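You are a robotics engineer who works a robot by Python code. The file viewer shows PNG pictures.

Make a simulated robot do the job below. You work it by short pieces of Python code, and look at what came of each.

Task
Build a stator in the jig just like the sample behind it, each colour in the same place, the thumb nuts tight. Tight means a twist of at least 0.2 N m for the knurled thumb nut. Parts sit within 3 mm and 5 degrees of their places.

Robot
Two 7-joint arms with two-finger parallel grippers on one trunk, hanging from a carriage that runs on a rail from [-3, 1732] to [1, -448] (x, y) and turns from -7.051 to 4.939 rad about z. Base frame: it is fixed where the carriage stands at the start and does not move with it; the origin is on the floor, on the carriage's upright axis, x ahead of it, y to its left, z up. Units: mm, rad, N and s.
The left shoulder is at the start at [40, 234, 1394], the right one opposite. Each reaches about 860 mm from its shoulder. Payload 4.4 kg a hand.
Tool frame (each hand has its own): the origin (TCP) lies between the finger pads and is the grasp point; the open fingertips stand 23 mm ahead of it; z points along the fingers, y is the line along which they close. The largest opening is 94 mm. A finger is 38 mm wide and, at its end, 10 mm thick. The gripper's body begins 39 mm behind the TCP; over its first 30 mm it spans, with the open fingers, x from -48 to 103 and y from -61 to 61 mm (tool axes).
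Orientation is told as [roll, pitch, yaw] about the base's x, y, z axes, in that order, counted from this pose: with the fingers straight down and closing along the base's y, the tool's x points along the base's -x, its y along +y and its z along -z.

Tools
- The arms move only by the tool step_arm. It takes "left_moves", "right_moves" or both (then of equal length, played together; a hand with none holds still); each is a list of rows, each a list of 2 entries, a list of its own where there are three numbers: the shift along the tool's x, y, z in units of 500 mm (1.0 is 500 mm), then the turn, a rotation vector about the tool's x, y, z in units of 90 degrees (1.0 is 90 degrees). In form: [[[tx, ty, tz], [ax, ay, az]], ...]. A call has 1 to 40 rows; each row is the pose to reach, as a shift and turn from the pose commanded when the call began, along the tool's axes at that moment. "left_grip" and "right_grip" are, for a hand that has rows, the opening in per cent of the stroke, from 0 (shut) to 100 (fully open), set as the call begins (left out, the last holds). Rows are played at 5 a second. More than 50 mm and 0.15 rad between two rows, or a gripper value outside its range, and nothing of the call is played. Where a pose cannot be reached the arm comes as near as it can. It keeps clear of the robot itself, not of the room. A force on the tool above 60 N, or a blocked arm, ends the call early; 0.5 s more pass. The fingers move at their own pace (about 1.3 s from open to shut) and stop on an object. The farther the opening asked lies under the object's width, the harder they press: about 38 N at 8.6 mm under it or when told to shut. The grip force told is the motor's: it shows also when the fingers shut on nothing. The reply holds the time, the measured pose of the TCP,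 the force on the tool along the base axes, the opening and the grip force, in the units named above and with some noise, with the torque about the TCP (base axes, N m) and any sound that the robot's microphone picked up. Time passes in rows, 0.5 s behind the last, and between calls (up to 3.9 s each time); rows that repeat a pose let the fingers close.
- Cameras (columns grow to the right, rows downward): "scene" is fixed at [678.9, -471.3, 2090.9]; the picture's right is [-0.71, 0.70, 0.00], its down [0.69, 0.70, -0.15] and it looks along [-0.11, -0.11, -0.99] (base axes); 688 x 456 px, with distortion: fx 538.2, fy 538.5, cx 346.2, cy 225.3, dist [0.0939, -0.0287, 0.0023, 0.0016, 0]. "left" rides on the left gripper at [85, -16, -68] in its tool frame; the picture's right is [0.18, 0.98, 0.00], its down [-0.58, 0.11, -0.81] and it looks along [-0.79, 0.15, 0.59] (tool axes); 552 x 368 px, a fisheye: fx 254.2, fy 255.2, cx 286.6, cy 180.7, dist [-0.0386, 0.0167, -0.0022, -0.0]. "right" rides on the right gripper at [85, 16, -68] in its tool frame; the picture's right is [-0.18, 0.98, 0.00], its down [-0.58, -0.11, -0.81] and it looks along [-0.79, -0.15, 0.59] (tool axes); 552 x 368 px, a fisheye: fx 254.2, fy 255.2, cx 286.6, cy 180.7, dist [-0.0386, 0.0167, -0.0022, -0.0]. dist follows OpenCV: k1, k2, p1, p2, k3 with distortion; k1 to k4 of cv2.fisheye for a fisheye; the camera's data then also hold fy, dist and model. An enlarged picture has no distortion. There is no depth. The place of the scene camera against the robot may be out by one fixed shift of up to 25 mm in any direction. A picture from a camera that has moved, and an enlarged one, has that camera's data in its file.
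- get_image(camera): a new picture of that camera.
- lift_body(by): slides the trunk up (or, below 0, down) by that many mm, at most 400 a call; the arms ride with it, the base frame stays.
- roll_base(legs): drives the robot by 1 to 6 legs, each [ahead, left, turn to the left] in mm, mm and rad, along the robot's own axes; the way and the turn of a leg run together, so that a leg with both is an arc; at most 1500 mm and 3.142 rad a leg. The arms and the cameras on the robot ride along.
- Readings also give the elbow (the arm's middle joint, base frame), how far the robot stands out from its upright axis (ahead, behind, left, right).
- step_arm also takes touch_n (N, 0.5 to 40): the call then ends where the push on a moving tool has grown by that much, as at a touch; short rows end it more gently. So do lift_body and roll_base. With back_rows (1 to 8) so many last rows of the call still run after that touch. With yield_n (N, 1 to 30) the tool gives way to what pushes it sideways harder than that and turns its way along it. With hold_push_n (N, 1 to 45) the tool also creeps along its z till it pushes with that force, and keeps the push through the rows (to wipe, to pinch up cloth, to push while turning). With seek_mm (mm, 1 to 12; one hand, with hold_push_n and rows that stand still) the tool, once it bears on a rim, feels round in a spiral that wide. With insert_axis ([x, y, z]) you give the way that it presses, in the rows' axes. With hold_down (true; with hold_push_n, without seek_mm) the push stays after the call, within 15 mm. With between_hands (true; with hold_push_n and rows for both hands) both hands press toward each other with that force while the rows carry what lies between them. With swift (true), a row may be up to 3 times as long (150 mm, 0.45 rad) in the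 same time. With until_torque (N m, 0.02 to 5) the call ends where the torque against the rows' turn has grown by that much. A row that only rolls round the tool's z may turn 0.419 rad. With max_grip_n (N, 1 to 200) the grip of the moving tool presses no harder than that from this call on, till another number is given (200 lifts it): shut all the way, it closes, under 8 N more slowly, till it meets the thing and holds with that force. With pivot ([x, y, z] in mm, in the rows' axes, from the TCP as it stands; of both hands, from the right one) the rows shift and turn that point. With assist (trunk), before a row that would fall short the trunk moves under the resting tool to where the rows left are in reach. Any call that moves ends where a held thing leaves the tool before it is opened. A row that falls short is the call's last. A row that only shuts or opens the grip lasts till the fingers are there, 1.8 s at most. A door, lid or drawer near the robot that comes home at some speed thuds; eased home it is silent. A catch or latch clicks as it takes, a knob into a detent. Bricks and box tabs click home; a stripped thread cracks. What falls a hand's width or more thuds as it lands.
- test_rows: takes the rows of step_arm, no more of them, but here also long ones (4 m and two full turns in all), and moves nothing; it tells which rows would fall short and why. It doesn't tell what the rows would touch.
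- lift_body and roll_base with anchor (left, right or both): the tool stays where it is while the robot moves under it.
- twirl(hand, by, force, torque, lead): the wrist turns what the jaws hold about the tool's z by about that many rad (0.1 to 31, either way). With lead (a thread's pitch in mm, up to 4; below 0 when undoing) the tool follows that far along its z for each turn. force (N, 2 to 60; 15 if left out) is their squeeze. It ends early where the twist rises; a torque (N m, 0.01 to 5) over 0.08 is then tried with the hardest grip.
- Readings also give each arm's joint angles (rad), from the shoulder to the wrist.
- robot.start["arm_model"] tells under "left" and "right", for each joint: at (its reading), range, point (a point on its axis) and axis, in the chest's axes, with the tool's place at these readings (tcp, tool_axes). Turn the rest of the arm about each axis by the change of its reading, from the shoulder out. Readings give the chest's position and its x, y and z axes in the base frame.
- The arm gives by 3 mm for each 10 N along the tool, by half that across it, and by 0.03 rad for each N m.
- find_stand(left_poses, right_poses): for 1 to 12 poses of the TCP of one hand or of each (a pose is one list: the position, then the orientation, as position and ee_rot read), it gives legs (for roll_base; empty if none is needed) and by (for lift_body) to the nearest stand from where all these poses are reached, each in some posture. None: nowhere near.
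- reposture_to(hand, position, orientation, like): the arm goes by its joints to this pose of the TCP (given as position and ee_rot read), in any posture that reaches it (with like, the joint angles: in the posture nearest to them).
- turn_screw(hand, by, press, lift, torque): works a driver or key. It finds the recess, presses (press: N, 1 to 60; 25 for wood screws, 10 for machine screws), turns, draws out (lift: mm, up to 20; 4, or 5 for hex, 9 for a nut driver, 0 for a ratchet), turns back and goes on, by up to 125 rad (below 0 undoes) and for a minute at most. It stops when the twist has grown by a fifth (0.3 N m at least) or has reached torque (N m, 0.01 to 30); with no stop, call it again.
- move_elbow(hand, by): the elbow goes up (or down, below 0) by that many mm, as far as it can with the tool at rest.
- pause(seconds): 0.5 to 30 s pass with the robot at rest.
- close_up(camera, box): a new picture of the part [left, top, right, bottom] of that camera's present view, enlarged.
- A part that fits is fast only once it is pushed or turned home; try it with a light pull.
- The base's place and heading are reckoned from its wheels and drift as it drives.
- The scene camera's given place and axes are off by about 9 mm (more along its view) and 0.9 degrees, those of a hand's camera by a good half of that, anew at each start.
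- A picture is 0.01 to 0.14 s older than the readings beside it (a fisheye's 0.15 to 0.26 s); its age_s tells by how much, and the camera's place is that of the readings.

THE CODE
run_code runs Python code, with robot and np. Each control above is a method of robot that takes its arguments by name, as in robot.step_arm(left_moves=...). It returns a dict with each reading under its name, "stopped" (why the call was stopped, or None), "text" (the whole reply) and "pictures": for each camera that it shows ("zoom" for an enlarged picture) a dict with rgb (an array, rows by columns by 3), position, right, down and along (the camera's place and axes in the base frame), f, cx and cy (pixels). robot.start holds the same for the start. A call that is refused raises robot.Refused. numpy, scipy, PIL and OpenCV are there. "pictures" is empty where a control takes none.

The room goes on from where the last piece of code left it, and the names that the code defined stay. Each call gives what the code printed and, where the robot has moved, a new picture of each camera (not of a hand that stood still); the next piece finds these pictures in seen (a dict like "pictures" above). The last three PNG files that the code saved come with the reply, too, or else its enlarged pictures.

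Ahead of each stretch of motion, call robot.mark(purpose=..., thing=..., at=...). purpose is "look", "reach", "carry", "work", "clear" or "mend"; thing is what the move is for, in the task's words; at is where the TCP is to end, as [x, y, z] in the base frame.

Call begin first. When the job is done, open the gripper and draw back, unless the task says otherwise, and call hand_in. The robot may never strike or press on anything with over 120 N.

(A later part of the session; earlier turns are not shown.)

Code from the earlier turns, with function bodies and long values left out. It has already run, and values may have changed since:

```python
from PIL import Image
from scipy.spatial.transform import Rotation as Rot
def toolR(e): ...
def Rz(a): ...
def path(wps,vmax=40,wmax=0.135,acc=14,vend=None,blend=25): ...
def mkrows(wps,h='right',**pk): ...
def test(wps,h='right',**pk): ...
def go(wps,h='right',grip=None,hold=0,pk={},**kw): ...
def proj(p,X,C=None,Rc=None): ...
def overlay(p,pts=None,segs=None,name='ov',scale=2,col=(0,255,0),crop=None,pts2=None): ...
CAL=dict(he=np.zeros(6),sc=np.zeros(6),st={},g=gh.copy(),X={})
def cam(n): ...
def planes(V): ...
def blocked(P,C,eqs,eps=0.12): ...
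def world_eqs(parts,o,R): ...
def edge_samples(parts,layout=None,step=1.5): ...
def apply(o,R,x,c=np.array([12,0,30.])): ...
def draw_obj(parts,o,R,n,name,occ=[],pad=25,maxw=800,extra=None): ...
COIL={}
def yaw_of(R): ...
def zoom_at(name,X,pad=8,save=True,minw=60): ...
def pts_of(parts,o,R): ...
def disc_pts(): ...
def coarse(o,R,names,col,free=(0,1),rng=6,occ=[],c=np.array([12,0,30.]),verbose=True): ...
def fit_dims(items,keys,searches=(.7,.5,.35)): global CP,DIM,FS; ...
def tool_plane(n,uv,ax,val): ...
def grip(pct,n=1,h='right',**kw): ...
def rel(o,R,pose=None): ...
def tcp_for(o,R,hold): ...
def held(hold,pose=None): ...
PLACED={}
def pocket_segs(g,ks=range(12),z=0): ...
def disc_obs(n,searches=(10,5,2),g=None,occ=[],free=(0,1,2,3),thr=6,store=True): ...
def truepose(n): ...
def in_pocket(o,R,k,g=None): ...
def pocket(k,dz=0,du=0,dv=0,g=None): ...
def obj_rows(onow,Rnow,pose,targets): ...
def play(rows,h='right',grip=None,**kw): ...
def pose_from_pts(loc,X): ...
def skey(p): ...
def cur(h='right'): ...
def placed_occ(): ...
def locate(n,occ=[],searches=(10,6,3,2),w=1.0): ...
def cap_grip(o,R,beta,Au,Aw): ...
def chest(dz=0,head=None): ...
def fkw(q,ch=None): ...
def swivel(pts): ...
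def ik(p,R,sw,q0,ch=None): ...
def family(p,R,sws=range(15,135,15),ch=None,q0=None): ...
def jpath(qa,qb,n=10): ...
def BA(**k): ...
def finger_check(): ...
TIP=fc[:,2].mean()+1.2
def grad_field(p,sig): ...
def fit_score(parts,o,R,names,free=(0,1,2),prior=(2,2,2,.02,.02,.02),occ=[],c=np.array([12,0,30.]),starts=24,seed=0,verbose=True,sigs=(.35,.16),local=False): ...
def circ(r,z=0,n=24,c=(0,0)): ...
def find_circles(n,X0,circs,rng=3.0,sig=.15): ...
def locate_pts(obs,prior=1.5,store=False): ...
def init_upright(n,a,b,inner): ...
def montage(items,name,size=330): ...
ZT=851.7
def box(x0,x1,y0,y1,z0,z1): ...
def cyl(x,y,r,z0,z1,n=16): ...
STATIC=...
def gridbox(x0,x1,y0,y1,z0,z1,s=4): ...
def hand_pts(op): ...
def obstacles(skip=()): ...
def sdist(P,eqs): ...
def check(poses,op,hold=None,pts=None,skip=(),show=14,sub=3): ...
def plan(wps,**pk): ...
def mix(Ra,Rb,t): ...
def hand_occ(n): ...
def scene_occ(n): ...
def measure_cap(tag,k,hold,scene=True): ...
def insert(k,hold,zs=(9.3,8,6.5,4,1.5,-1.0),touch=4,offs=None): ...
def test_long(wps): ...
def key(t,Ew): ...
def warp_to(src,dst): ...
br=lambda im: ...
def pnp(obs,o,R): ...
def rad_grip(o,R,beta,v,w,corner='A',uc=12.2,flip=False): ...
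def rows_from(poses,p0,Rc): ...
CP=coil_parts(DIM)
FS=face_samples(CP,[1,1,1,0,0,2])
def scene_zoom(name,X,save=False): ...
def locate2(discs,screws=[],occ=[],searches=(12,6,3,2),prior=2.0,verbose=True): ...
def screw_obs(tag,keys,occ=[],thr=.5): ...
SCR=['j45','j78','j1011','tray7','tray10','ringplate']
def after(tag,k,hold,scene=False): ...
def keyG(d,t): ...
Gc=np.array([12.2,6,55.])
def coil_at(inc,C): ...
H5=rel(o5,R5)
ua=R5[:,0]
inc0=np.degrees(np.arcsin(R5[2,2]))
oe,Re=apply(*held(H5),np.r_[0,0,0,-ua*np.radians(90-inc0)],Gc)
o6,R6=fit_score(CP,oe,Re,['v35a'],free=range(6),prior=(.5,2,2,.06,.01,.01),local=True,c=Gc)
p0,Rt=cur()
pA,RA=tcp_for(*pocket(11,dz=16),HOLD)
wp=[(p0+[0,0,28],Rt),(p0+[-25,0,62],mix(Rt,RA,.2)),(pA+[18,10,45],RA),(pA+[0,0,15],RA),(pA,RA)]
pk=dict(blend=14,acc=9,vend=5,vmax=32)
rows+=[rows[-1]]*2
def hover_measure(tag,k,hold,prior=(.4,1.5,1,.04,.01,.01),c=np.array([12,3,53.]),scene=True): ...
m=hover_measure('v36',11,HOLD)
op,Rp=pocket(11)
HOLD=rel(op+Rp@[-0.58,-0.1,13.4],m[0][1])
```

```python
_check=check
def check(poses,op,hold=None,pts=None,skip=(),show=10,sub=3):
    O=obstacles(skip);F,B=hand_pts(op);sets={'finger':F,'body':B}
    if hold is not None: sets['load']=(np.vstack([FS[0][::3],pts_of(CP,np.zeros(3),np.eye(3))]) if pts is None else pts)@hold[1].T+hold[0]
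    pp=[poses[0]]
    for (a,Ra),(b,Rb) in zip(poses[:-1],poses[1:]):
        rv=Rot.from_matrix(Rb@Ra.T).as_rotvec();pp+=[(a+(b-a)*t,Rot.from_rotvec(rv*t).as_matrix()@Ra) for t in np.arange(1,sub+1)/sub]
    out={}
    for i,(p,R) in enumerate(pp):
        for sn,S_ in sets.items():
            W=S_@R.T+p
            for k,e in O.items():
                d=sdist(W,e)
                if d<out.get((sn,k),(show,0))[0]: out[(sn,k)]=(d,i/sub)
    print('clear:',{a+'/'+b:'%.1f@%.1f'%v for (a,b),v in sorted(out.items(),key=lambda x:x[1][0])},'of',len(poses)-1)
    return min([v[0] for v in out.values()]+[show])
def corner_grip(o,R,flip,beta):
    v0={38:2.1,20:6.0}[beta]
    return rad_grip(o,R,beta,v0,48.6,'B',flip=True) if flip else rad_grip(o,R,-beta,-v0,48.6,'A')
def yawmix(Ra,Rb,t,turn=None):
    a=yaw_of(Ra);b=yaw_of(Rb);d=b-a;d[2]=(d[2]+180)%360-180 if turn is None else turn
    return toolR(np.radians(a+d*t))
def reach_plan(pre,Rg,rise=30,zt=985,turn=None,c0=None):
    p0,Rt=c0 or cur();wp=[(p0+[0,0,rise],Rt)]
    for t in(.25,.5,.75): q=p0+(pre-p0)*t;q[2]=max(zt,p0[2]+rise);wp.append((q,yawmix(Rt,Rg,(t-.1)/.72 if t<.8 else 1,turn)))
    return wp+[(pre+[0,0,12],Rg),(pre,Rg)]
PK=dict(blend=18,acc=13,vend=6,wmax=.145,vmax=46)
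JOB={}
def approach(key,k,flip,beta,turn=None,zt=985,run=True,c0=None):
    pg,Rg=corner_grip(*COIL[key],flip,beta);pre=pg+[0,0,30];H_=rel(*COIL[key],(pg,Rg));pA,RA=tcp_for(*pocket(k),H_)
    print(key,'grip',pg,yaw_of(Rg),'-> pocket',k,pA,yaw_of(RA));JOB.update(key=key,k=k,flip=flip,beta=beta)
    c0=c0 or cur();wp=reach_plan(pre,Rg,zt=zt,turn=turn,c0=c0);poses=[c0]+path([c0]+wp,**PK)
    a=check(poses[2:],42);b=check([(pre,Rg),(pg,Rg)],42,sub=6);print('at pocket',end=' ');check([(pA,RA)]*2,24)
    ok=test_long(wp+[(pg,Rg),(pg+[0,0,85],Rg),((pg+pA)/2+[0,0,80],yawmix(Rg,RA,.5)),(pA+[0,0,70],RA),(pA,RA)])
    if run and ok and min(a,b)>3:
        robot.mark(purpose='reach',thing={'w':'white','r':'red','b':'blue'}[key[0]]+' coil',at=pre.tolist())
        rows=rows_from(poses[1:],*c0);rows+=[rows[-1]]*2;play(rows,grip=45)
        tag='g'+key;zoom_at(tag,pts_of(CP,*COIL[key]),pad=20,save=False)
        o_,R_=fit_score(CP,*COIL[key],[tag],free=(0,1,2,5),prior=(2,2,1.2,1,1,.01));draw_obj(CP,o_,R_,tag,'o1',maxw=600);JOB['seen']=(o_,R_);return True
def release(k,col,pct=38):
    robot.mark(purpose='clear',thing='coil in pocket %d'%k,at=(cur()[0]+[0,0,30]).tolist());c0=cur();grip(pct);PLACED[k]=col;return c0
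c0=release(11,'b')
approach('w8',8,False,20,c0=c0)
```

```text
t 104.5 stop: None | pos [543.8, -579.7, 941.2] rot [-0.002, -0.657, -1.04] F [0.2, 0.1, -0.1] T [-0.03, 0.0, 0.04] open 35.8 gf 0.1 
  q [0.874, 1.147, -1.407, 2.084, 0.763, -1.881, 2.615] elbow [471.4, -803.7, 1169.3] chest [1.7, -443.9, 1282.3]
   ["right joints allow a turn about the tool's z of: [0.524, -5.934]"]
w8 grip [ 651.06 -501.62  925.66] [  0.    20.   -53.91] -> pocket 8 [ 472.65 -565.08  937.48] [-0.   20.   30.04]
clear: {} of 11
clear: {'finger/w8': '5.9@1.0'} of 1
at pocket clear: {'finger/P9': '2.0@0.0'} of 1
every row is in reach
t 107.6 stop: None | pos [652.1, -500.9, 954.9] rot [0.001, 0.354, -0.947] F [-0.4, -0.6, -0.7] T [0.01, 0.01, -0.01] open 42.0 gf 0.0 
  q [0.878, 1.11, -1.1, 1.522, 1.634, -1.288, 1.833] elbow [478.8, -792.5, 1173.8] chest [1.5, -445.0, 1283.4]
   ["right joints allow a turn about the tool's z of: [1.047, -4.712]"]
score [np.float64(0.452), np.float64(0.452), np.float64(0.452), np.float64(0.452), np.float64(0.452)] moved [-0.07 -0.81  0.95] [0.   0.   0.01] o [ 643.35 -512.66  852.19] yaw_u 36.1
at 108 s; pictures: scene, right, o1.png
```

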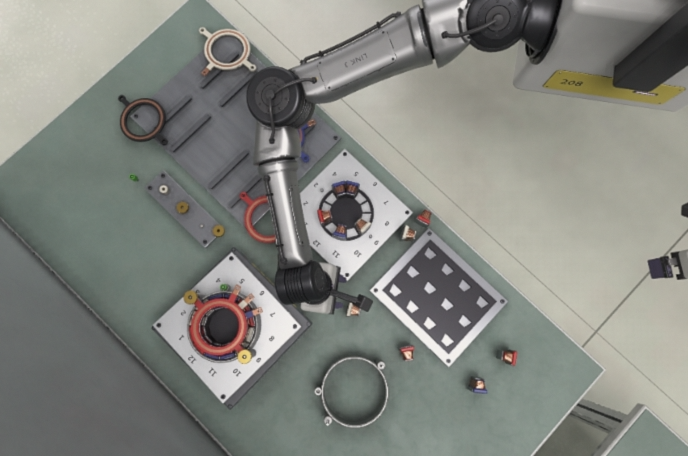

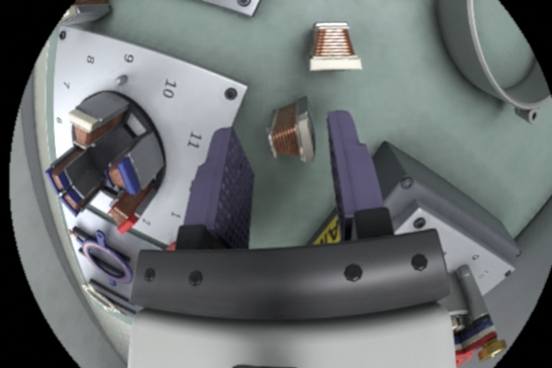

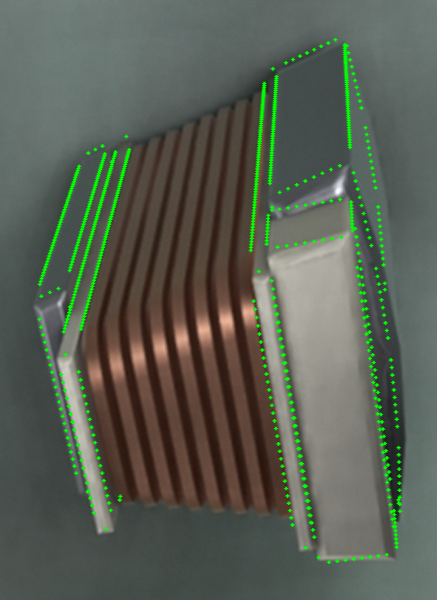

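```python
SCR=['j45','j78','j1011','tray7','tray10','ringplate','trayfar']
def see_coil(tag,o,R,fit_yaw=True):
    zoom_at(tag,pts_of(CP,o,R),pad=20,save=False);so=screw_obs(tag+'x',SCR,occ=[e for v in COIL.values() for e in world_eqs(CP,*v)])
    if so: locate2([],so,searches=(2,),prior=1.5)
    o=np.r_[o[:2],ZT];pz={0:1.2,1:.6}.get(len(so),.3)
    return fit_score(CP,o,R,[tag],free=(0,1,2,5) if fit_yaw else (0,1,2),prior=(1.5,1.5,pz,1,1,.012))
def grasp():
    global HOLD
    key,k,flip,beta=[JOB[a] for a in('key','k','flip','beta')]
    o_,R_=see_coil('h'+key,*COIL[key])
    pg,Rg=corner_grip(o_,R_,flip,beta)
    robot.mark(purpose='reach',thing={'w':'white','r':'red','b':'blue'}[key[0]]+' coil',at=pg.tolist())
    go([(pg,Rg)],pk=dict(acc=9,vend=4));r=grip(0)
    p0,Rt=cur();y=Rt[:,1]*(-1 if flip else 1);Ra=Rz(np.arctan2(y[1],y[0]));oa=o_+R_@[12,0,0]-Ra@[12,0,0]
    o4,R4=see_coil('i'+key,oa,Ra,fit_yaw=False);draw_obj(CP,o4,R4,'i'+key,'o1',maxw=600)
    p0,Rt=cur();HOLD=rel(o4,R4);ideal=rel(o_,R_,(pg,Rg));print('hold',HOLD[0],'planned',ideal[0],'corner',R4.T@(p0+Rt@[-18,0,TIP]-o4),'tilt',np.degrees(Rot.from_matrix(HOLD[1].T@ideal[1]).as_rotvec()))
    JOB['from']=COIL.pop(key);return 22.5<r['right_opening']<25.5
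grasp()
```

```text
j1011 score 0.67 shift mm [-0.42  1.8 ]
station [-0.25  1.65 -0.53  0.1  -0.   -0.05] +- [0.28 0.52 1.4 ] n [] 1 med 0.02
score [np.float64(0.444), np.float64(0.444), np.float64(0.444), np.float64(0.444), np.float64(0.444)] moved [-0.32  0.85 -0.03] [0. 0. 0.] o [ 643.09 -511.    851.67] yaw_u 36.1
t 108.7 stop: None | pos [652.2, -501.7, 926.2] rot [0.001, 0.344, -0.935] F [0.4, 0.0, 0.0] T [0.03, -0.02, -0.01] open 42.0 gf 0.0 
  q [0.845, 1.08, -1.112, 1.477, 1.611, -1.25, 1.798] elbow [477.9, -785.7, 1160.5] chest [1.4, -444.9, 1283.4]
   ["right joints allow a turn about the tool's z of: [1.222, -4.712]"]
t 109.7 stop: None | pos [652.2, -501.9, 926.2] rot [0.001, 0.344, -0.935] F [-0.8, 1.1, 0.0] T [0.0, 0.02, 0.01] open 24.0 gf 38.2 
  q [0.845, 1.08, -1.112, 1.477, 1.611, -1.251, 1.798] elbow [477.9, -785.7, 1160.5] chest [1.4, -445.0, 1283.4]
   ["right joints allow a turn about the tool's z of: [1.222, -4.712]"]
  j1011 score 0.68 shift mm [-1.19  1.02]
station [ 0.65  1.25 -0.64  0.05 -0.05 -0.04] +- [0.29 0.59 1.37] n [] 1 med 0.01
score [np.float64(0.375), np.float64(0.375), np.float64(0.375), np.float64(0.375), np.float64(0.337)] moved [ 0.48  0.93 -0.12] [0. 0. 0.] o [ 643.59 -510.1   851.58] yaw_u 36.3
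hold [-28.09 -11.95  69.78] planned [-28.98 -12.2   68.65] corner [11.87 -7.01 49.41] tilt [-0.24 -0.1  -0.  ]
at 110 s; pictures: scene, right, o1.png
```

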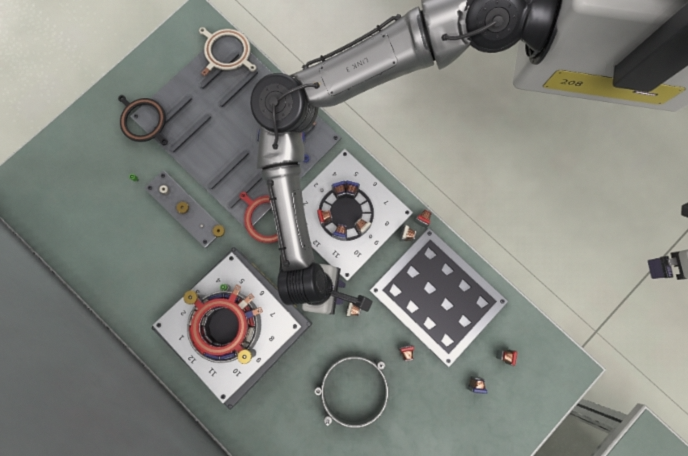

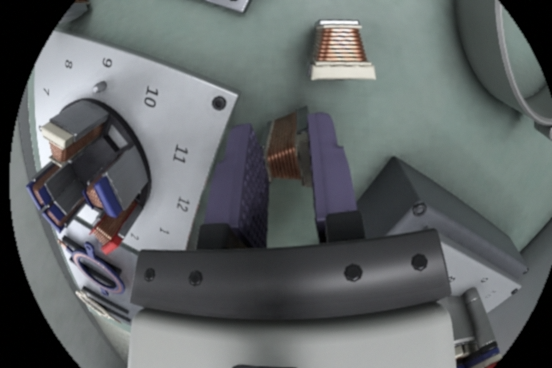

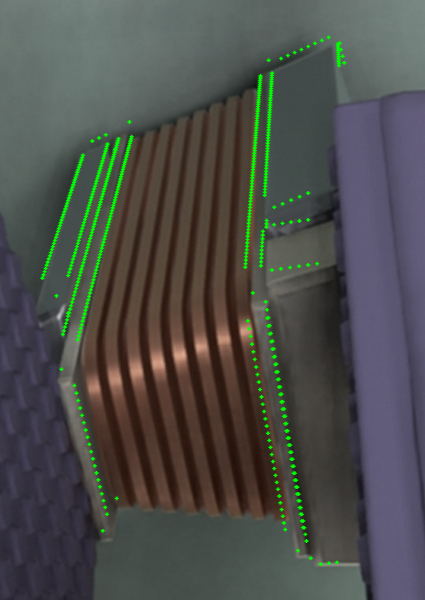

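```python
def carry(du,dv,dz=13,turn=None,run=True,zf=938):
    k=JOB['k'];c0=cur();oh,Rh=held(HOLD,c0);op,Rp=pocket(k,dz=dz,du=du,dv=dv);a0=np.arctan2(Rh[1,0],Rh[0,0]);a1=np.arctan2(Rp[1,0],Rp[0,0])
    da=(a1-a0+np.pi)%(2*np.pi)-np.pi if turn is None else np.radians(turn)
    mid=lambda o,R:o+R@[12,0,0]
    m0=mid(oh,Rh);m1=mid(op,Rp)+Rp@[4,0,0];keys=[(m0+[0,0,40],0)]
    for t in(.15,.5,.85,1): q=m0+(m1-m0)*t;q[2]=zf;keys.append((q,min(1,t*1.1)))
    wp=[]
    for q,t in keys: R=Rz(a0+da*t);wp.append(tcp_for(q-R@[12,0,0],R,HOLD))
    wp+=[tcp_for(op+Rp@[2,0,22],Rp,HOLD),tcp_for(op,Rp,HOLD)]
    poses=[c0]+path([c0]+wp,**dict(PK,blend=16,vend=5,acc=11,vmax=42));a=check(poses[1:],24,HOLD);rows=rows_from(poses[1:],*c0);t=robot.test_rows(right_moves=rows)['text'];print(t)
    if run and a>3 and 'short' not in t:
        robot.mark(purpose='carry',thing='%s coil to pocket %d'%({'w':'white','r':'red','b':'blue'}[JOB['key'][0]],k),at=wp[-1][0].tolist())
        play(rows+[rows[-1]]*2);return True
def look_jig(tag,k,hold):
    oh,Rh=held(hold);occ=world_eqs(CP,oh,Rh);zoom_at(tag+'a',np.vstack([pts_of(CP,oh,Rh),pts_of(CP,*pocket(k))]),pad=22,save=False);zoom_at(tag+'c',disc_pts(),save=False)
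    so=screw_obs(tag,SCR,occ=occ+[e for v in COIL.values() for e in world_eqs(CP,*v)]);locate2([tag+'a',tag+'c'],so,occ=occ);oh,Rh=held(hold);d=in_pocket(oh,Rh,k)
    p=cam(tag+'a');P,T,_=edge_samples(CP,[max(1,int(np.linalg.norm(V[b]-V[a])/1.0)) for V,E in CP for a,b in E]);Pw=P@Rh.T+oh;occ=world_eqs(CP,oh,Rh)+placed_occ()+hand_occ(tag+'a');u=[proj(p,Pw[~blocked(Pw,p['position'],occ)])]
    Q=np.vstack([np.linspace(a,b,16) for a,b in pocket_segs(CAL['g'])]);u2=proj(p,Q[~blocked(Q,p['position'],occ)])
    q=dict(p);q['rgb']=(np.clip(p['rgb']/255*1.25,0,1)**.75*255).astype(np.uint8);overlay(q,u[0],pts2=u2,name='o1',scale=1.7);return d
HOLD=(HOLD[0]+HOLD[1]@[0,-0.4,0],HOLD[1])
if carry(6,4): look_jig('j8',8,HOLD)
```

```text
clear: {'load/disc': '5.0@17.0', 'load/P9': '6.0@17.0', 'finger/P9': '7.0@17.0'} of 17
every row is in reach
t 113.8 stop: None | pos [467.2, -563.2, 951.3] rot [0.008, 0.347, 0.521] F [0.5, 0.0, -1.7] T [0.03, 0.02, -0.04] open 23.7 gf 38.3 
  q [0.792, 1.278, -1.234, 2.117, 1.449, -1.541, 0.895] elbow [448.1, -843.6, 1191.1] chest [-0.5, -444.6, 1280.8]
   ["right joints allow a turn about the tool's z of: [2.094, -3.84]"]
  j78 score 0.73 shift mm [0.1  2.89]
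station [-1.94 -1.36 -0.1  -0.18  0.02  1.56] +- [0.13 0.19 0.17] n [4, 28] 1 med 0.11
vs pocket 8 du,dv,dz [ 4.88  5.11 13.29] deg [ 0.13 -0.27 -0.24]
at 114 s; pictures: scene, right, o1.png
```

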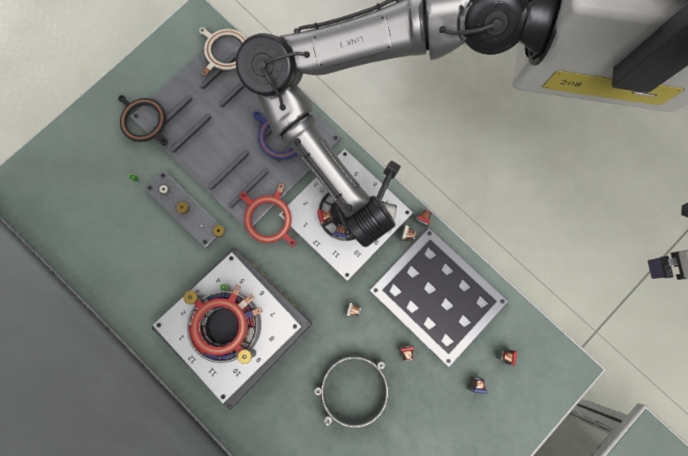

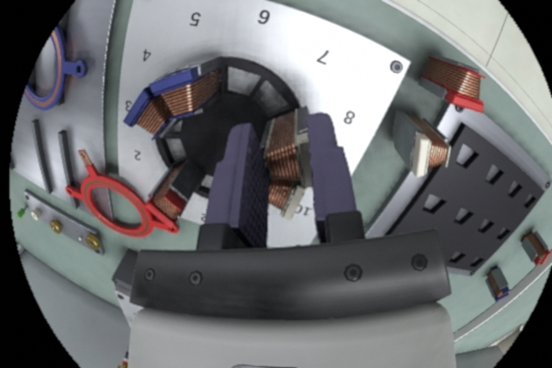

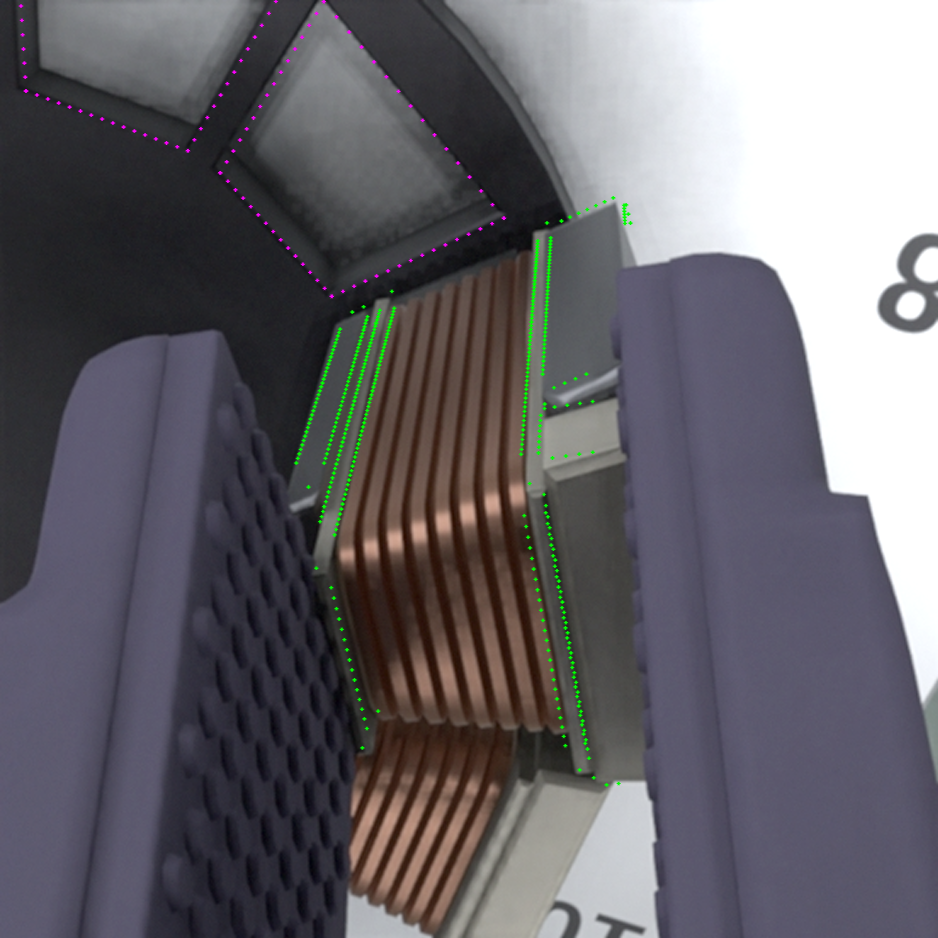

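```python
def slide_in(k,hold,touch=5,dvt=0.0):
    oh,Rh=held(hold);op,Rp=pocket(k);d=Rp.T@(oh-op);n=int(np.ceil(np.linalg.norm(d[:2])/3.5))+1;zs=[];offs=[]
    for i in range(1,n+1):
        t=1-(1-i/n)**1.6;zs.append(d[2]+(10-d[2])*min(1,t*1.2));offs.append((d[0]*(1-t),(d[1]-dvt)*max(0,1-t*(1.0 if abs(d[1])>3 else 2))+dvt))
    for z in(8.8,7.5,6,3.5,1,-0.6,-1.8): zs.append(z);offs.append((0,dvt))
    return insert(k,hold,zs=zs,offs=offs,touch=touch)
HOLD=(HOLD[0]+HOLD[1]@[0,-0.2,0],HOLD[1])
slide_in(8,HOLD);look_jig('k8',8,HOLD)
```

```text
t 116.6 stop: stopped in row 10 (right hand): the force on the tool changed by as much as was asked; the commanded pose now lies on the row's line, as far along as the tool got | pos [473.0, -563.7, 939.2] rot [-0.002, 0.345, 0.527] F [-0.4, -0.3, -2.2] T [-0.04, 0.0, 0.0] open 23.7 gf 37.4 
  q [0.778, 1.264, -1.241, 2.087, 1.424, -1.532, 0.873] elbow [452.2, -839.3, 1186.0] chest [-0.4, -444.6, 1280.7]
   ["right joints allow a turn about the tool's z of: [2.094, -3.84]", "stopped in row 10 (right hand): the force on the tool changed by as much as was asked; the commanded pose now lies on the row's line, as far along as the tool got"]
  j78 score 0.73 shift mm [0.75 0.48]
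station [ 0.06 -0.69 -0.42  0.2   0.23  1.06] +- [0.12 0.19 0.16] n [5, 18] 1 med 0.07
vs pocket 8 du,dv,dz [0.28 1.29 1.37] deg [-0.05  0.16  0.17]
at 117 s; pictures: scene, right, o1.png
```

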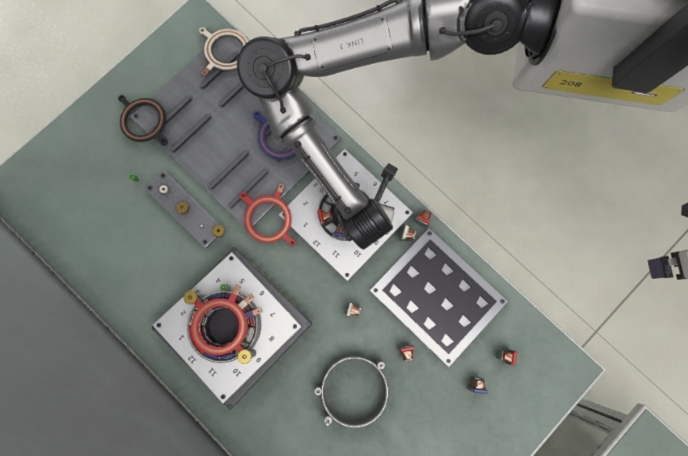

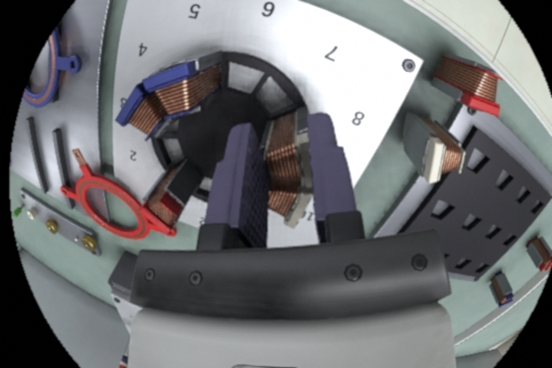

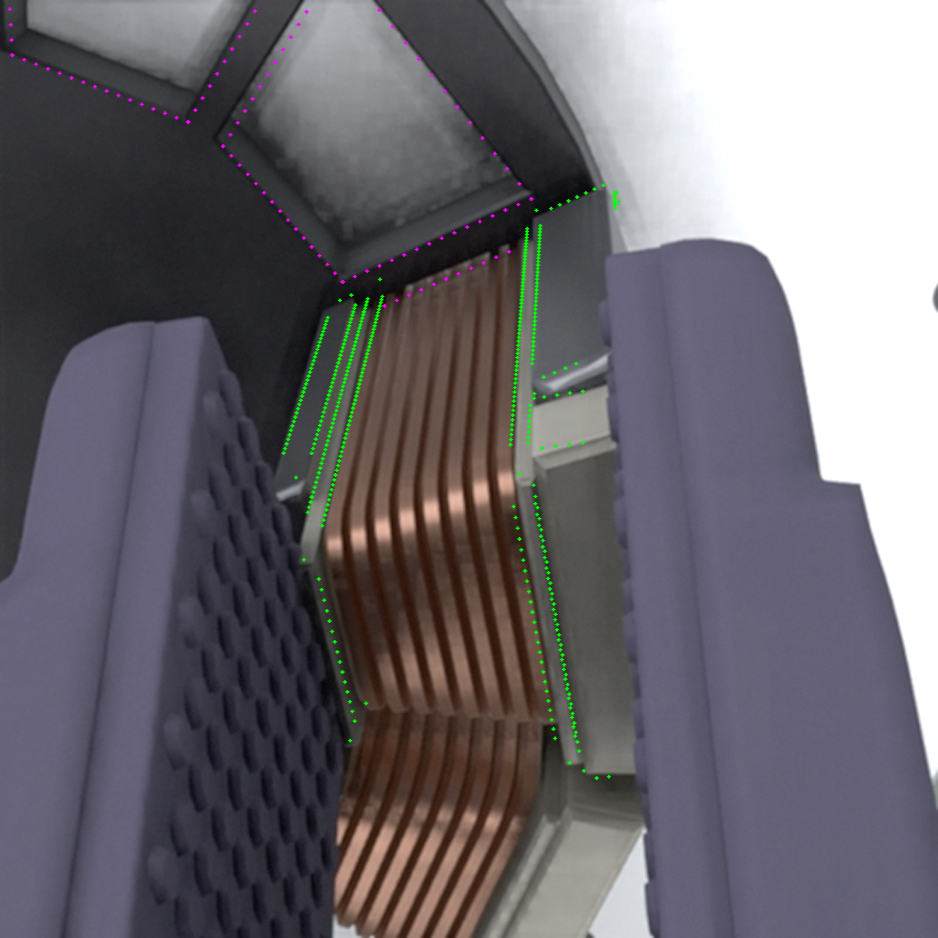

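```python
c0=release(8,'w')
def check_seat(tag,k):
    o_,R_=pocket(k);zoom_at(tag+'a',pts_of(CP,o_,R_),pad=22,save=False);zoom_at(tag+'c',disc_pts(),save=False);so=screw_obs(tag,SCR,occ=[e for v in COIL.values() for e in world_eqs(CP,*v)]);locate2([tag+'a',tag+'c'],so)
    oc=[e for j in PLACED if j!=k for e in world_eqs(CP,*pocket(j))]+[planes(STATIC['disc'])]
    a=fit_score(CP,o_,R_,[tag+'a'],free=range(6),prior=(.3,.3,.8,.01,.01,.01),occ=oc,c=np.array([9,0,3.]));in_pocket(*a,k);draw_obj(CP,*a,tag+'a','o2',maxw=600,occ=oc)
check_seat('l8',8)
approach('w9',2,True,20)
```

```text
t 117.3 stop: None | pos [474.1, -563.3, 939.2] rot [-0.002, 0.345, 0.527] F [-0.4, 0.7, 0.4] T [-0.01, 0.01, 0.0] open 35.9 gf 0.1 
  q [0.78, 1.262, -1.241, 2.086, 1.424, -1.534, 0.873] elbow [453.7, -843.4, 1186.2] chest [-0.4, -444.6, 1280.8]
   ["right joints allow a turn about the tool's z of: [2.094, -3.84]"]
  j78 score 0.73 shift mm [1.08 1.63]
station [-0.54 -1.25 -0.68 -0.15  0.06  2.45] +- [0.11 0.17 0.15] n [6, 31] 1 med 0.06
score [np.float64(0.506), np.float64(0.506), np.float64(0.506), np.float64(0.506), np.float64(0.506)] moved [-0.2  -0.29  0.85] [0.26 0.07 0.17] o [ 481.83 -574.03  863.87] yaw_u 120.2
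vs pocket 8 du,dv,dz [-0.14  0.29  0.81] deg [-0.07 -0.26  0.17]
w9 grip [ 645.41 -443.7   926.01] [ 0.   20.   31.28] -> pocket 2 [ 523.   -652.18  937.48] [ 0.   20.   30.04]
clear: {} of 9
clear: {'finger/w9': '5.9@1.0'} of 1
at pocket clear: {'finger/P1': '2.0@0.0', 'finger/P4': '3.4@0.0'} of 1
every row is in reach
t 120.0 stop: None | pos [646.9, -443.7, 954.1] rot [0.001, 0.351, 0.547] F [-0.3, 0.4, 0.2] T [0.01, -0.03, 0.03] open 41.9 gf 0.1 
  q [1.047, 0.812, -1.199, 1.323, 1.41, -1.768, 0.525] elbow [515.9, -684.1, 1150.6] chest [1.1, -445.0, 1282.3]
   ["right joints allow a turn about the tool's z of: [2.443, -3.491]"]
score [np.float64(0.491), np.float64(0.491), np.float64(0.49), np.float64(0.49), np.float64(0.49)] moved [0.25 0.07 0.16] [ 0.    0.   -0.42] o [ 642.61 -431.2   851.75] yaw_u -59.1
at 120 s; pictures: scene, right, o2.png, o1.png
```

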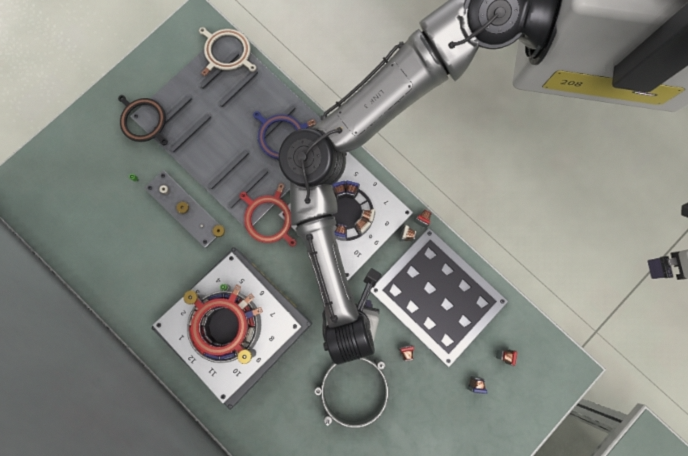

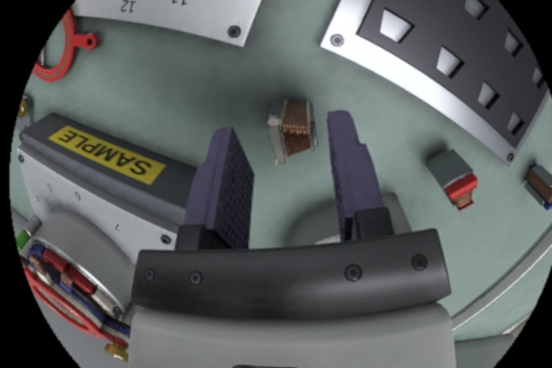

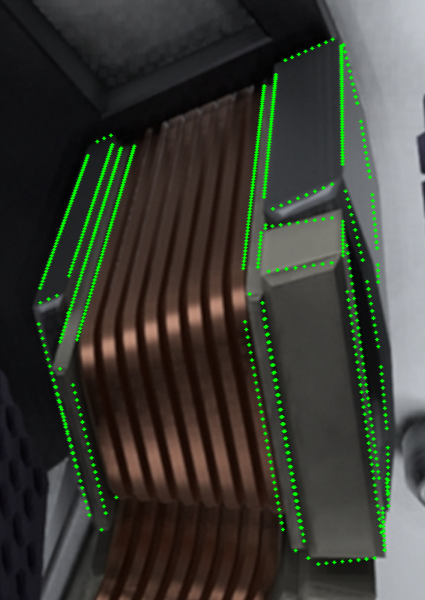

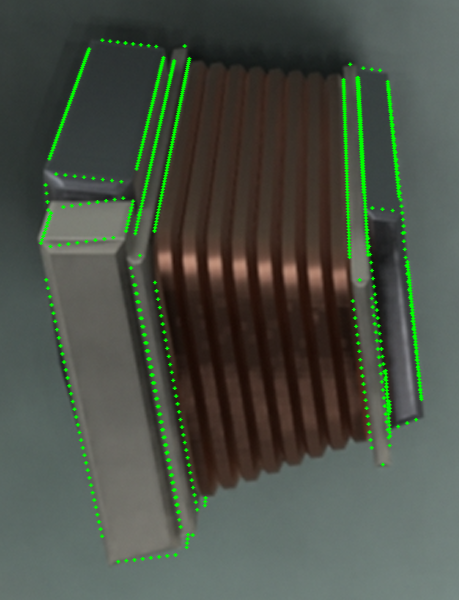

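```python
if grasp():
    Image.open('o1.png').save('o3.png')
    if carry(9,-2.5): look_jig('j2',2,HOLD)
```

```text
j1011 score 0.62 shift mm [-0.4   0.49]
  tray10 score 0.69 shift mm [-0.3   0.69]
station [-0.57  0.13 -0.59  0.01  0.02  0.41] +- [0.14 0.17 0.51] n [] 2 med 0.04
score [np.float64(0.492), np.float64(0.492), np.float64(0.492), np.float64(0.492), np.float64(0.492)] moved [-0.43  0.18 -0.14] [ 0.    0.   -0.47] o [ 641.94 -431.09  851.56] yaw_u -59.2
t 121.2 stop: None | pos [646.0, -444.8, 926.5] rot [0.0, 0.353, 0.539] F [0.7, 0.7, -0.5] T [-0.04, -0.01, 0.04] open 41.9 gf 0.0 
  q [1.009, 0.791, -1.206, 1.283, 1.388, -1.721, 0.51] elbow [507.9, -676.3, 1140.0] chest [1.0, -445.0, 1282.3]
   ["right joints allow a turn about the tool's z of: [2.443, -3.491]"]
t 122.3 stop: None | pos [646.0, -444.8, 926.3] rot [0.003, 0.352, 0.532] F [-0.6, 0.1, 0.0] T [0.0, 0.0, 0.02] open 24.1 gf 38.0 
  q [1.007, 0.791, -1.204, 1.283, 1.388, -1.721, 0.515] elbow [507.9, -676.3, 1140.0] chest [1.0, -445.0, 1282.3]
   ["right joints allow a turn about the tool's z of: [2.443, -3.491]"]
  j1011 score 0.61 shift mm [-1.03 -0.72]
  tray10 score 0.71 shift mm [-0.2  -0.43]
station [ 0.29  0.65 -1.4   0.05 -0.05  0.47] +- [0.12 0.15 0.43] n [] 2 med 0.06
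score [np.float64(0.474), np.float64(0.474), np.float64(0.474), np.float64(0.474), np.float64(0.474)] moved [ 0.18 -0.3  -0.43] [0. 0. 0.] o [ 642.18 -431.35  851.27] yaw_u -59.5
hold [-29.63  12.3   68.84] planned [-28.98  12.2   68.65] corner [12.35  5.54 48.98] tilt [-0.09  0.05  0.03]
clear: {'load/disc': '5.0@13.0', 'load/P1': '5.3@13.0', 'finger/P1': '7.6@13.0'} of 13
every row is in reach
t 125.6 stop: None | pos [525.7, -662.3, 950.1] rot [0.002, 0.348, 0.526] F [-1.2, 0.5, -1.3] T [-0.01, 0.02, 0.03] open 24.1 gf 38.3 
  q [0.737, 1.464, -1.213, 1.953, 1.501, -1.459, 0.555] elbow [419.9, -890.5, 1235.4] chest [-0.2, -444.5, 1280.2]
   ["right joints allow a turn about the tool's z of: [2.443, -3.491]"]
station [-0.99 -0.34 -0.65 -0.02 -0.08  0.17] +- [0.14 0.12 0.18] n [5, 35] 0 med 0.00
vs pocket 2 du,dv,dz [ 9.48 -2.05 12.61] deg [ 0.14 -0.09 -0.02]
at 126 s; pictures: scene, right, o3.png, o1.png
```

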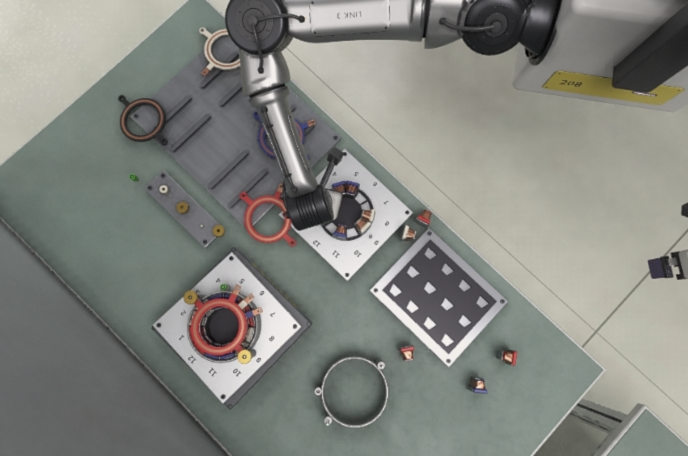

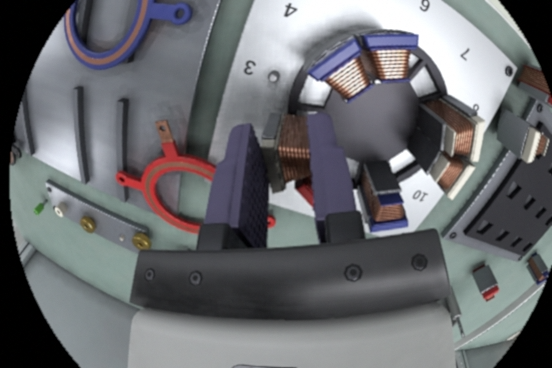

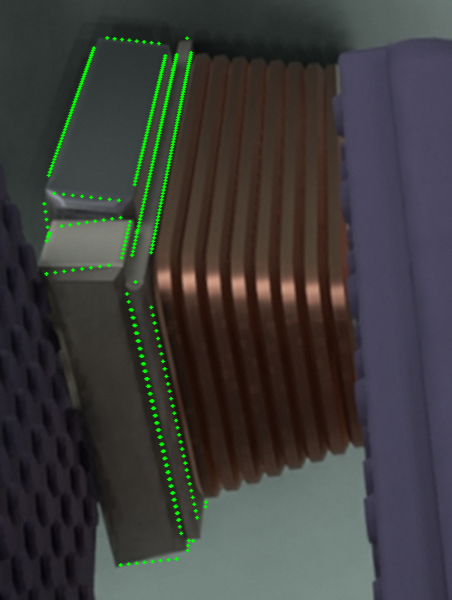

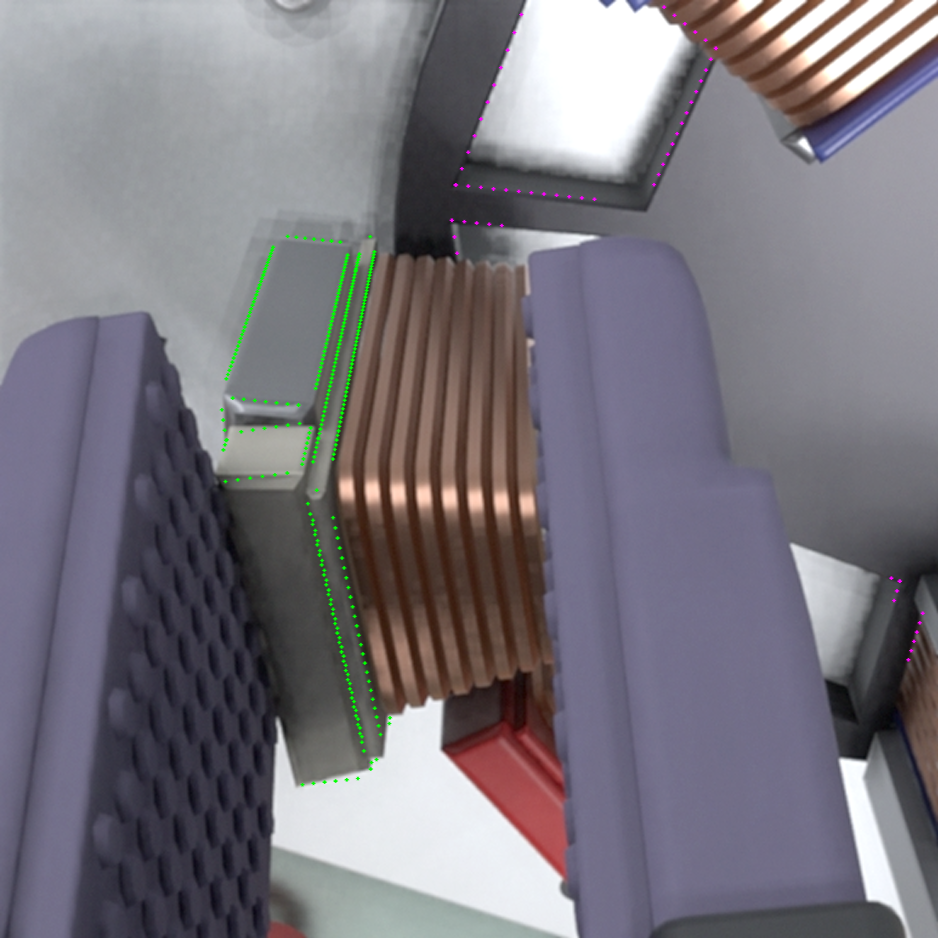

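```python
slide_in(2,HOLD);d=look_jig('k2',2,HOLD)
```

```text
t 128.6 stop: stopped in row 11 (right hand): the force on the tool changed by as much as was asked; the commanded pose now lies on the row's line, as far along as the tool got | pos [523.1, -652.3, 939.1] rot [0.002, 0.348, 0.526] F [0.5, 0.1, -1.1] T [-0.02, 0.0, 0.01] open 24.1 gf 38.4 
  q [0.724, 1.433, -1.216, 1.948, 1.482, -1.452, 0.578] elbow [426.2, -884.4, 1228.6] chest [-0.1, -444.5, 1280.1]
   ["right joints allow a turn about the tool's z of: [2.443, -3.491]", "stopped in row 11 (right hand): the force on the tool changed by as much as was asked; the commanded pose now lies on the row's line, as far along as the tool got"]
station [-1.1  -0.05 -1.05  0.12 -0.22  0.22] +- [0.11 0.12 0.16] n [7, 36] 0 med 0.02
vs pocket 2 du,dv,dz [-0.33 -0.07  1.27] deg [ 0.2  -0.08 -0.02]
at 129 s; pictures: scene, right, o1.png
```

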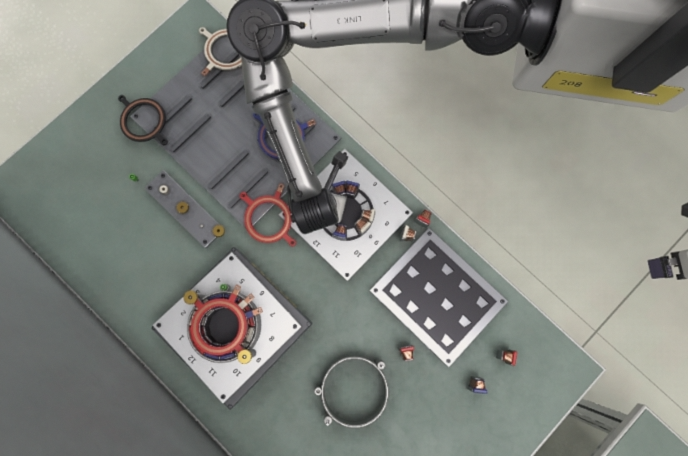

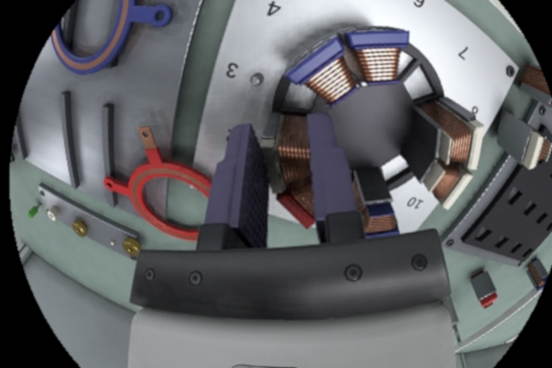

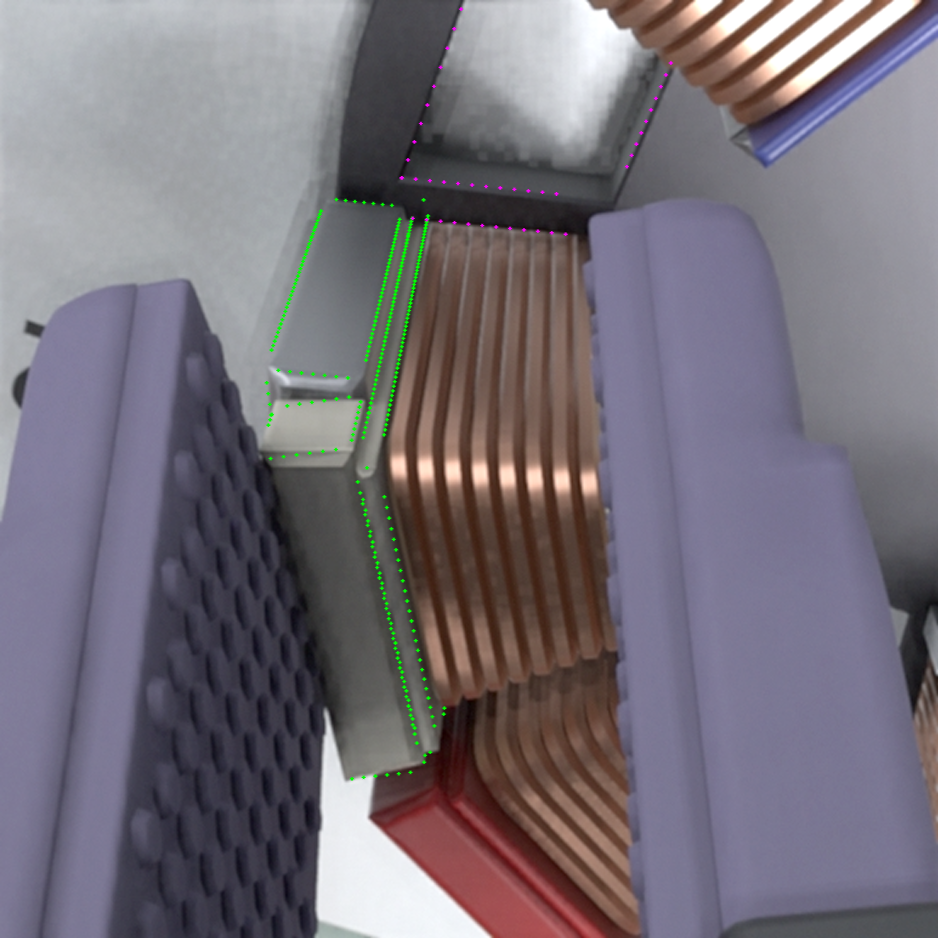

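```python
c0=release(2,'w',pct=36);check_seat('l2',2)
approach('w4',3,True,38)
```

```text
t 129.3 stop: None | pos [524.2, -653.0, 939.7] rot [0.002, 0.348, 0.526] F [0.3, 0.1, -0.7] T [0.0, 0.02, -0.04] open 33.9 gf 0.0 
  q [0.724, 1.435, -1.215, 1.946, 1.484, -1.452, 0.576] elbow [426.2, -884.4, 1228.6] chest [-0.1, -444.6, 1280.2]
   ["right joints allow a turn about the tool's z of: [2.443, -3.491]"]
station [-0.96 -0.17  0.46  0.23 -0.36  0.22] +- [0.11 0.1  0.15] n [10, 40] 0 med 0.06
score [np.float64(0.489), np.float64(0.489), np.float64(0.489), np.float64(0.489), np.float64(0.489)] moved [0.33 0.17 0.24] [-0.03  0.35  0.13] o [ 520.44 -639.58  863.33] yaw_u -59.8
vs pocket 2 du,dv,dz [0.01 0.33 0.27] deg [-0.32  0.15  0.13]
w4 grip [ 441.6  -469.69  927.81] [ 0.   38.   27.48] -> pocket 3 [ 501.91 -657.05  939.24] [-0.   38.    0.04]
clear: {} of 8
clear: {'finger/w4': '5.9@1.0'} of 1
at pocket clear: {'finger/P4': '1.4@0.0', 'finger/P2': '1.8@0.0', 'finger/P5': '8.0@0.0', 'finger/P1': '9.9@0.0'} of 1
every row is in reach
t 131.8 stop: None | pos [441.7, -467.8, 957.6] rot [-0.001, 0.66, 0.484] F [-0.1, -0.7, 0.4] T [-0.01, -0.02, 0.02] open 42.0 gf 0.0 
  q [0.857, 0.946, -1.22, 1.916, 1.686, -1.81, 1.08] elbow [487.1, -742.7, 1129.8] chest [-0.1, -444.5, 1279.9]
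   ["right joints allow a turn about the tool's z of: [1.92, -4.014]"]
score [np.float64(0.559), np.float64(0.559), np.float64(0.559), np.float64(0.559), np.float64(0.559)] moved [-1.29  0.46 -0.18] [ 0.    0.   -0.05] o [ 433.98 -458.78  851.46] yaw_u -62.6
at 132 s; pictures: scene, right, o2.png, o1.png
```

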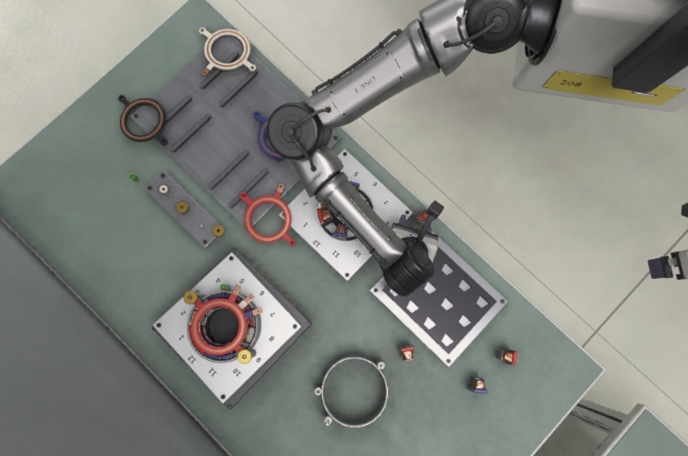

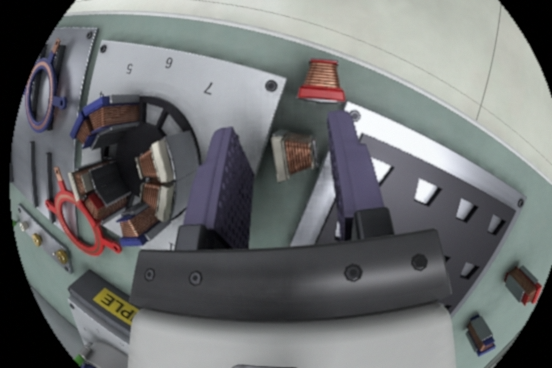

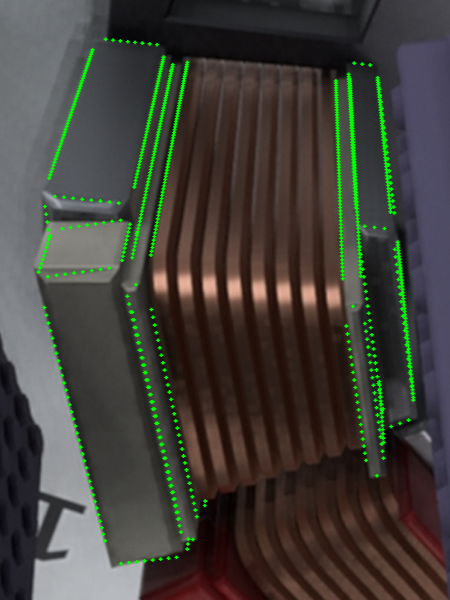

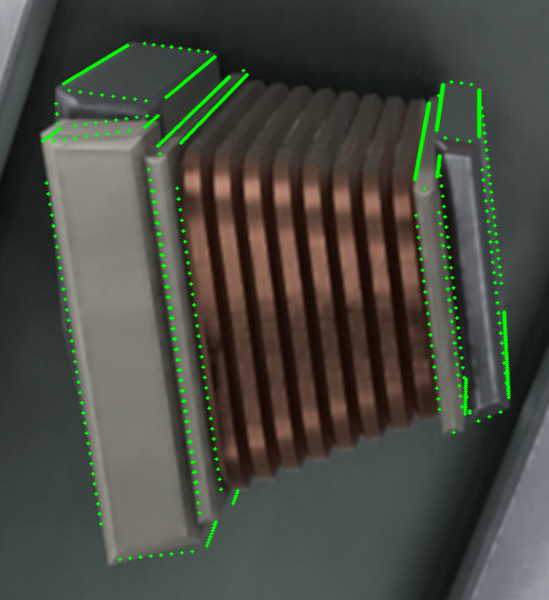

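```python
import inspect
if grasp():
    if carry(14,0):
        look_jig('j3',3,HOLD)
```

```text
j45 score 0.71 shift mm [ 0.81 -1.22]
  j78 score 0.65 shift mm [ 0.51 -0.87]
  trayfar score 0.70 shift mm [ 0.25 -0.92]
station [ 1.06 -0.11  0.5  -0.16 -0.05  0.77] +- [0.14 0.19 0.1 ] n [] 3 med 0.07
score [np.float64(0.558), np.float64(0.558), np.float64(0.558), np.float64(0.558), np.float64(0.558)] moved [-0.17  0.35  0.08] [ 0.    0.   -0.03] o [ 435.1  -458.88  851.78] yaw_u -62.6
t 133.1 stop: None | pos [442.7, -468.4, 928.3] rot [0.008, 0.671, 0.482] F [-0.1, 1.2, -0.9] T [-0.01, -0.01, 0.03] open 42.0 gf 0.0 
  q [0.817, 0.925, -1.237, 1.859, 1.646, -1.773, 1.035] elbow [481.6, -738.0, 1119.1] chest [0.0, -444.5, 1279.9]
   ["right joints allow a turn about the tool's z of: [1.92, -4.014]"]
t 134.2 stop: None | pos [443.3, -469.3, 928.6] rot [0.002, 0.673, 0.479] F [0.3, -1.3, 3.7] T [-0.07, -0.04, 0.01] open 23.8 gf 38.4 
  q [0.819, 0.925, -1.237, 1.859, 1.646, -1.775, 1.037] elbow [480.5, -737.4, 1121.7] chest [0.0, -444.7, 1279.9]
   ["right joints allow a turn about the tool's z of: [1.92, -4.014]"]
  j45 score 0.71 shift mm [ 0.34 -0.58]
  j78 score 0.65 shift mm [ 0.53 -0.16]
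  tray7 score 0.71 shift mm [0.88 0.19]
station [ 0.22 -0.59 -0.41 -0.64 -0.    1.34] +- [0.12 0.13 0.27] n [] 3 med 0.08
score [np.float64(0.526), np.float64(0.525), np.float64(0.525), np.float64(0.525), np.float64(0.525)] moved [-0.29  0.18 -0.14] [0. 0. 0.] o [ 434.83 -458.69  851.56] yaw_u -62.7
hold [-47.08  12.58  60.47] planned [-46.27  12.2   60.52] corner [12.69  1.8  49.02] tilt [-0.42  0.14  0.08]
clear: {'load/P2': '4.4@10.3', 'load/P4': '4.5@10.3', 'load/disc': '5.0@13.0', 'load/pin3': '5.1@12.3', 'load/plate': '8.5@0.0', 'finger/P2': '8.7@13.0', 'load/trayrim': '8.7@0.0', 'finger/P4': '9.5@13.0', 'load/table': '9.6@0.0'} of 13
every row is in reach
t 137.5 stop: None | pos [501.7, -670.2, 952.3] rot [0.007, 0.67, 0.009] F [0.1, 1.2, -0.9] T [0.02, 0.01, 0.0] open 23.8 gf 37.7 
  q [0.637, 1.468, -1.155, 1.808, 1.89, -1.518, 0.824] elbow [415.2, -891.2, 1233.8] chest [-0.2, -444.5, 1279.9]
   ["right joints allow a turn about the tool's z of: [2.094, -3.84]"]
  j45 score 0.70 shift mm [-0.37  1.85]
  j78 score 0.70 shift mm [0.27 1.48]
  tray10 score 0.72 shift mm [0.52 1.8 ]
  ringplate score 0.73 shift mm [-0.6   2.18]
station [-1.77  0.62 -0.7  -1.48 -0.38 -1.13] +- [0.1  0.11 0.14] n [3, 50] 4 med 0.11
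vs pocket 3 du,dv,dz [13.08 -1.13 12.64] deg [0.18 0.05 0.12]
at 138 s; pictures: scene, right, o1.png
```

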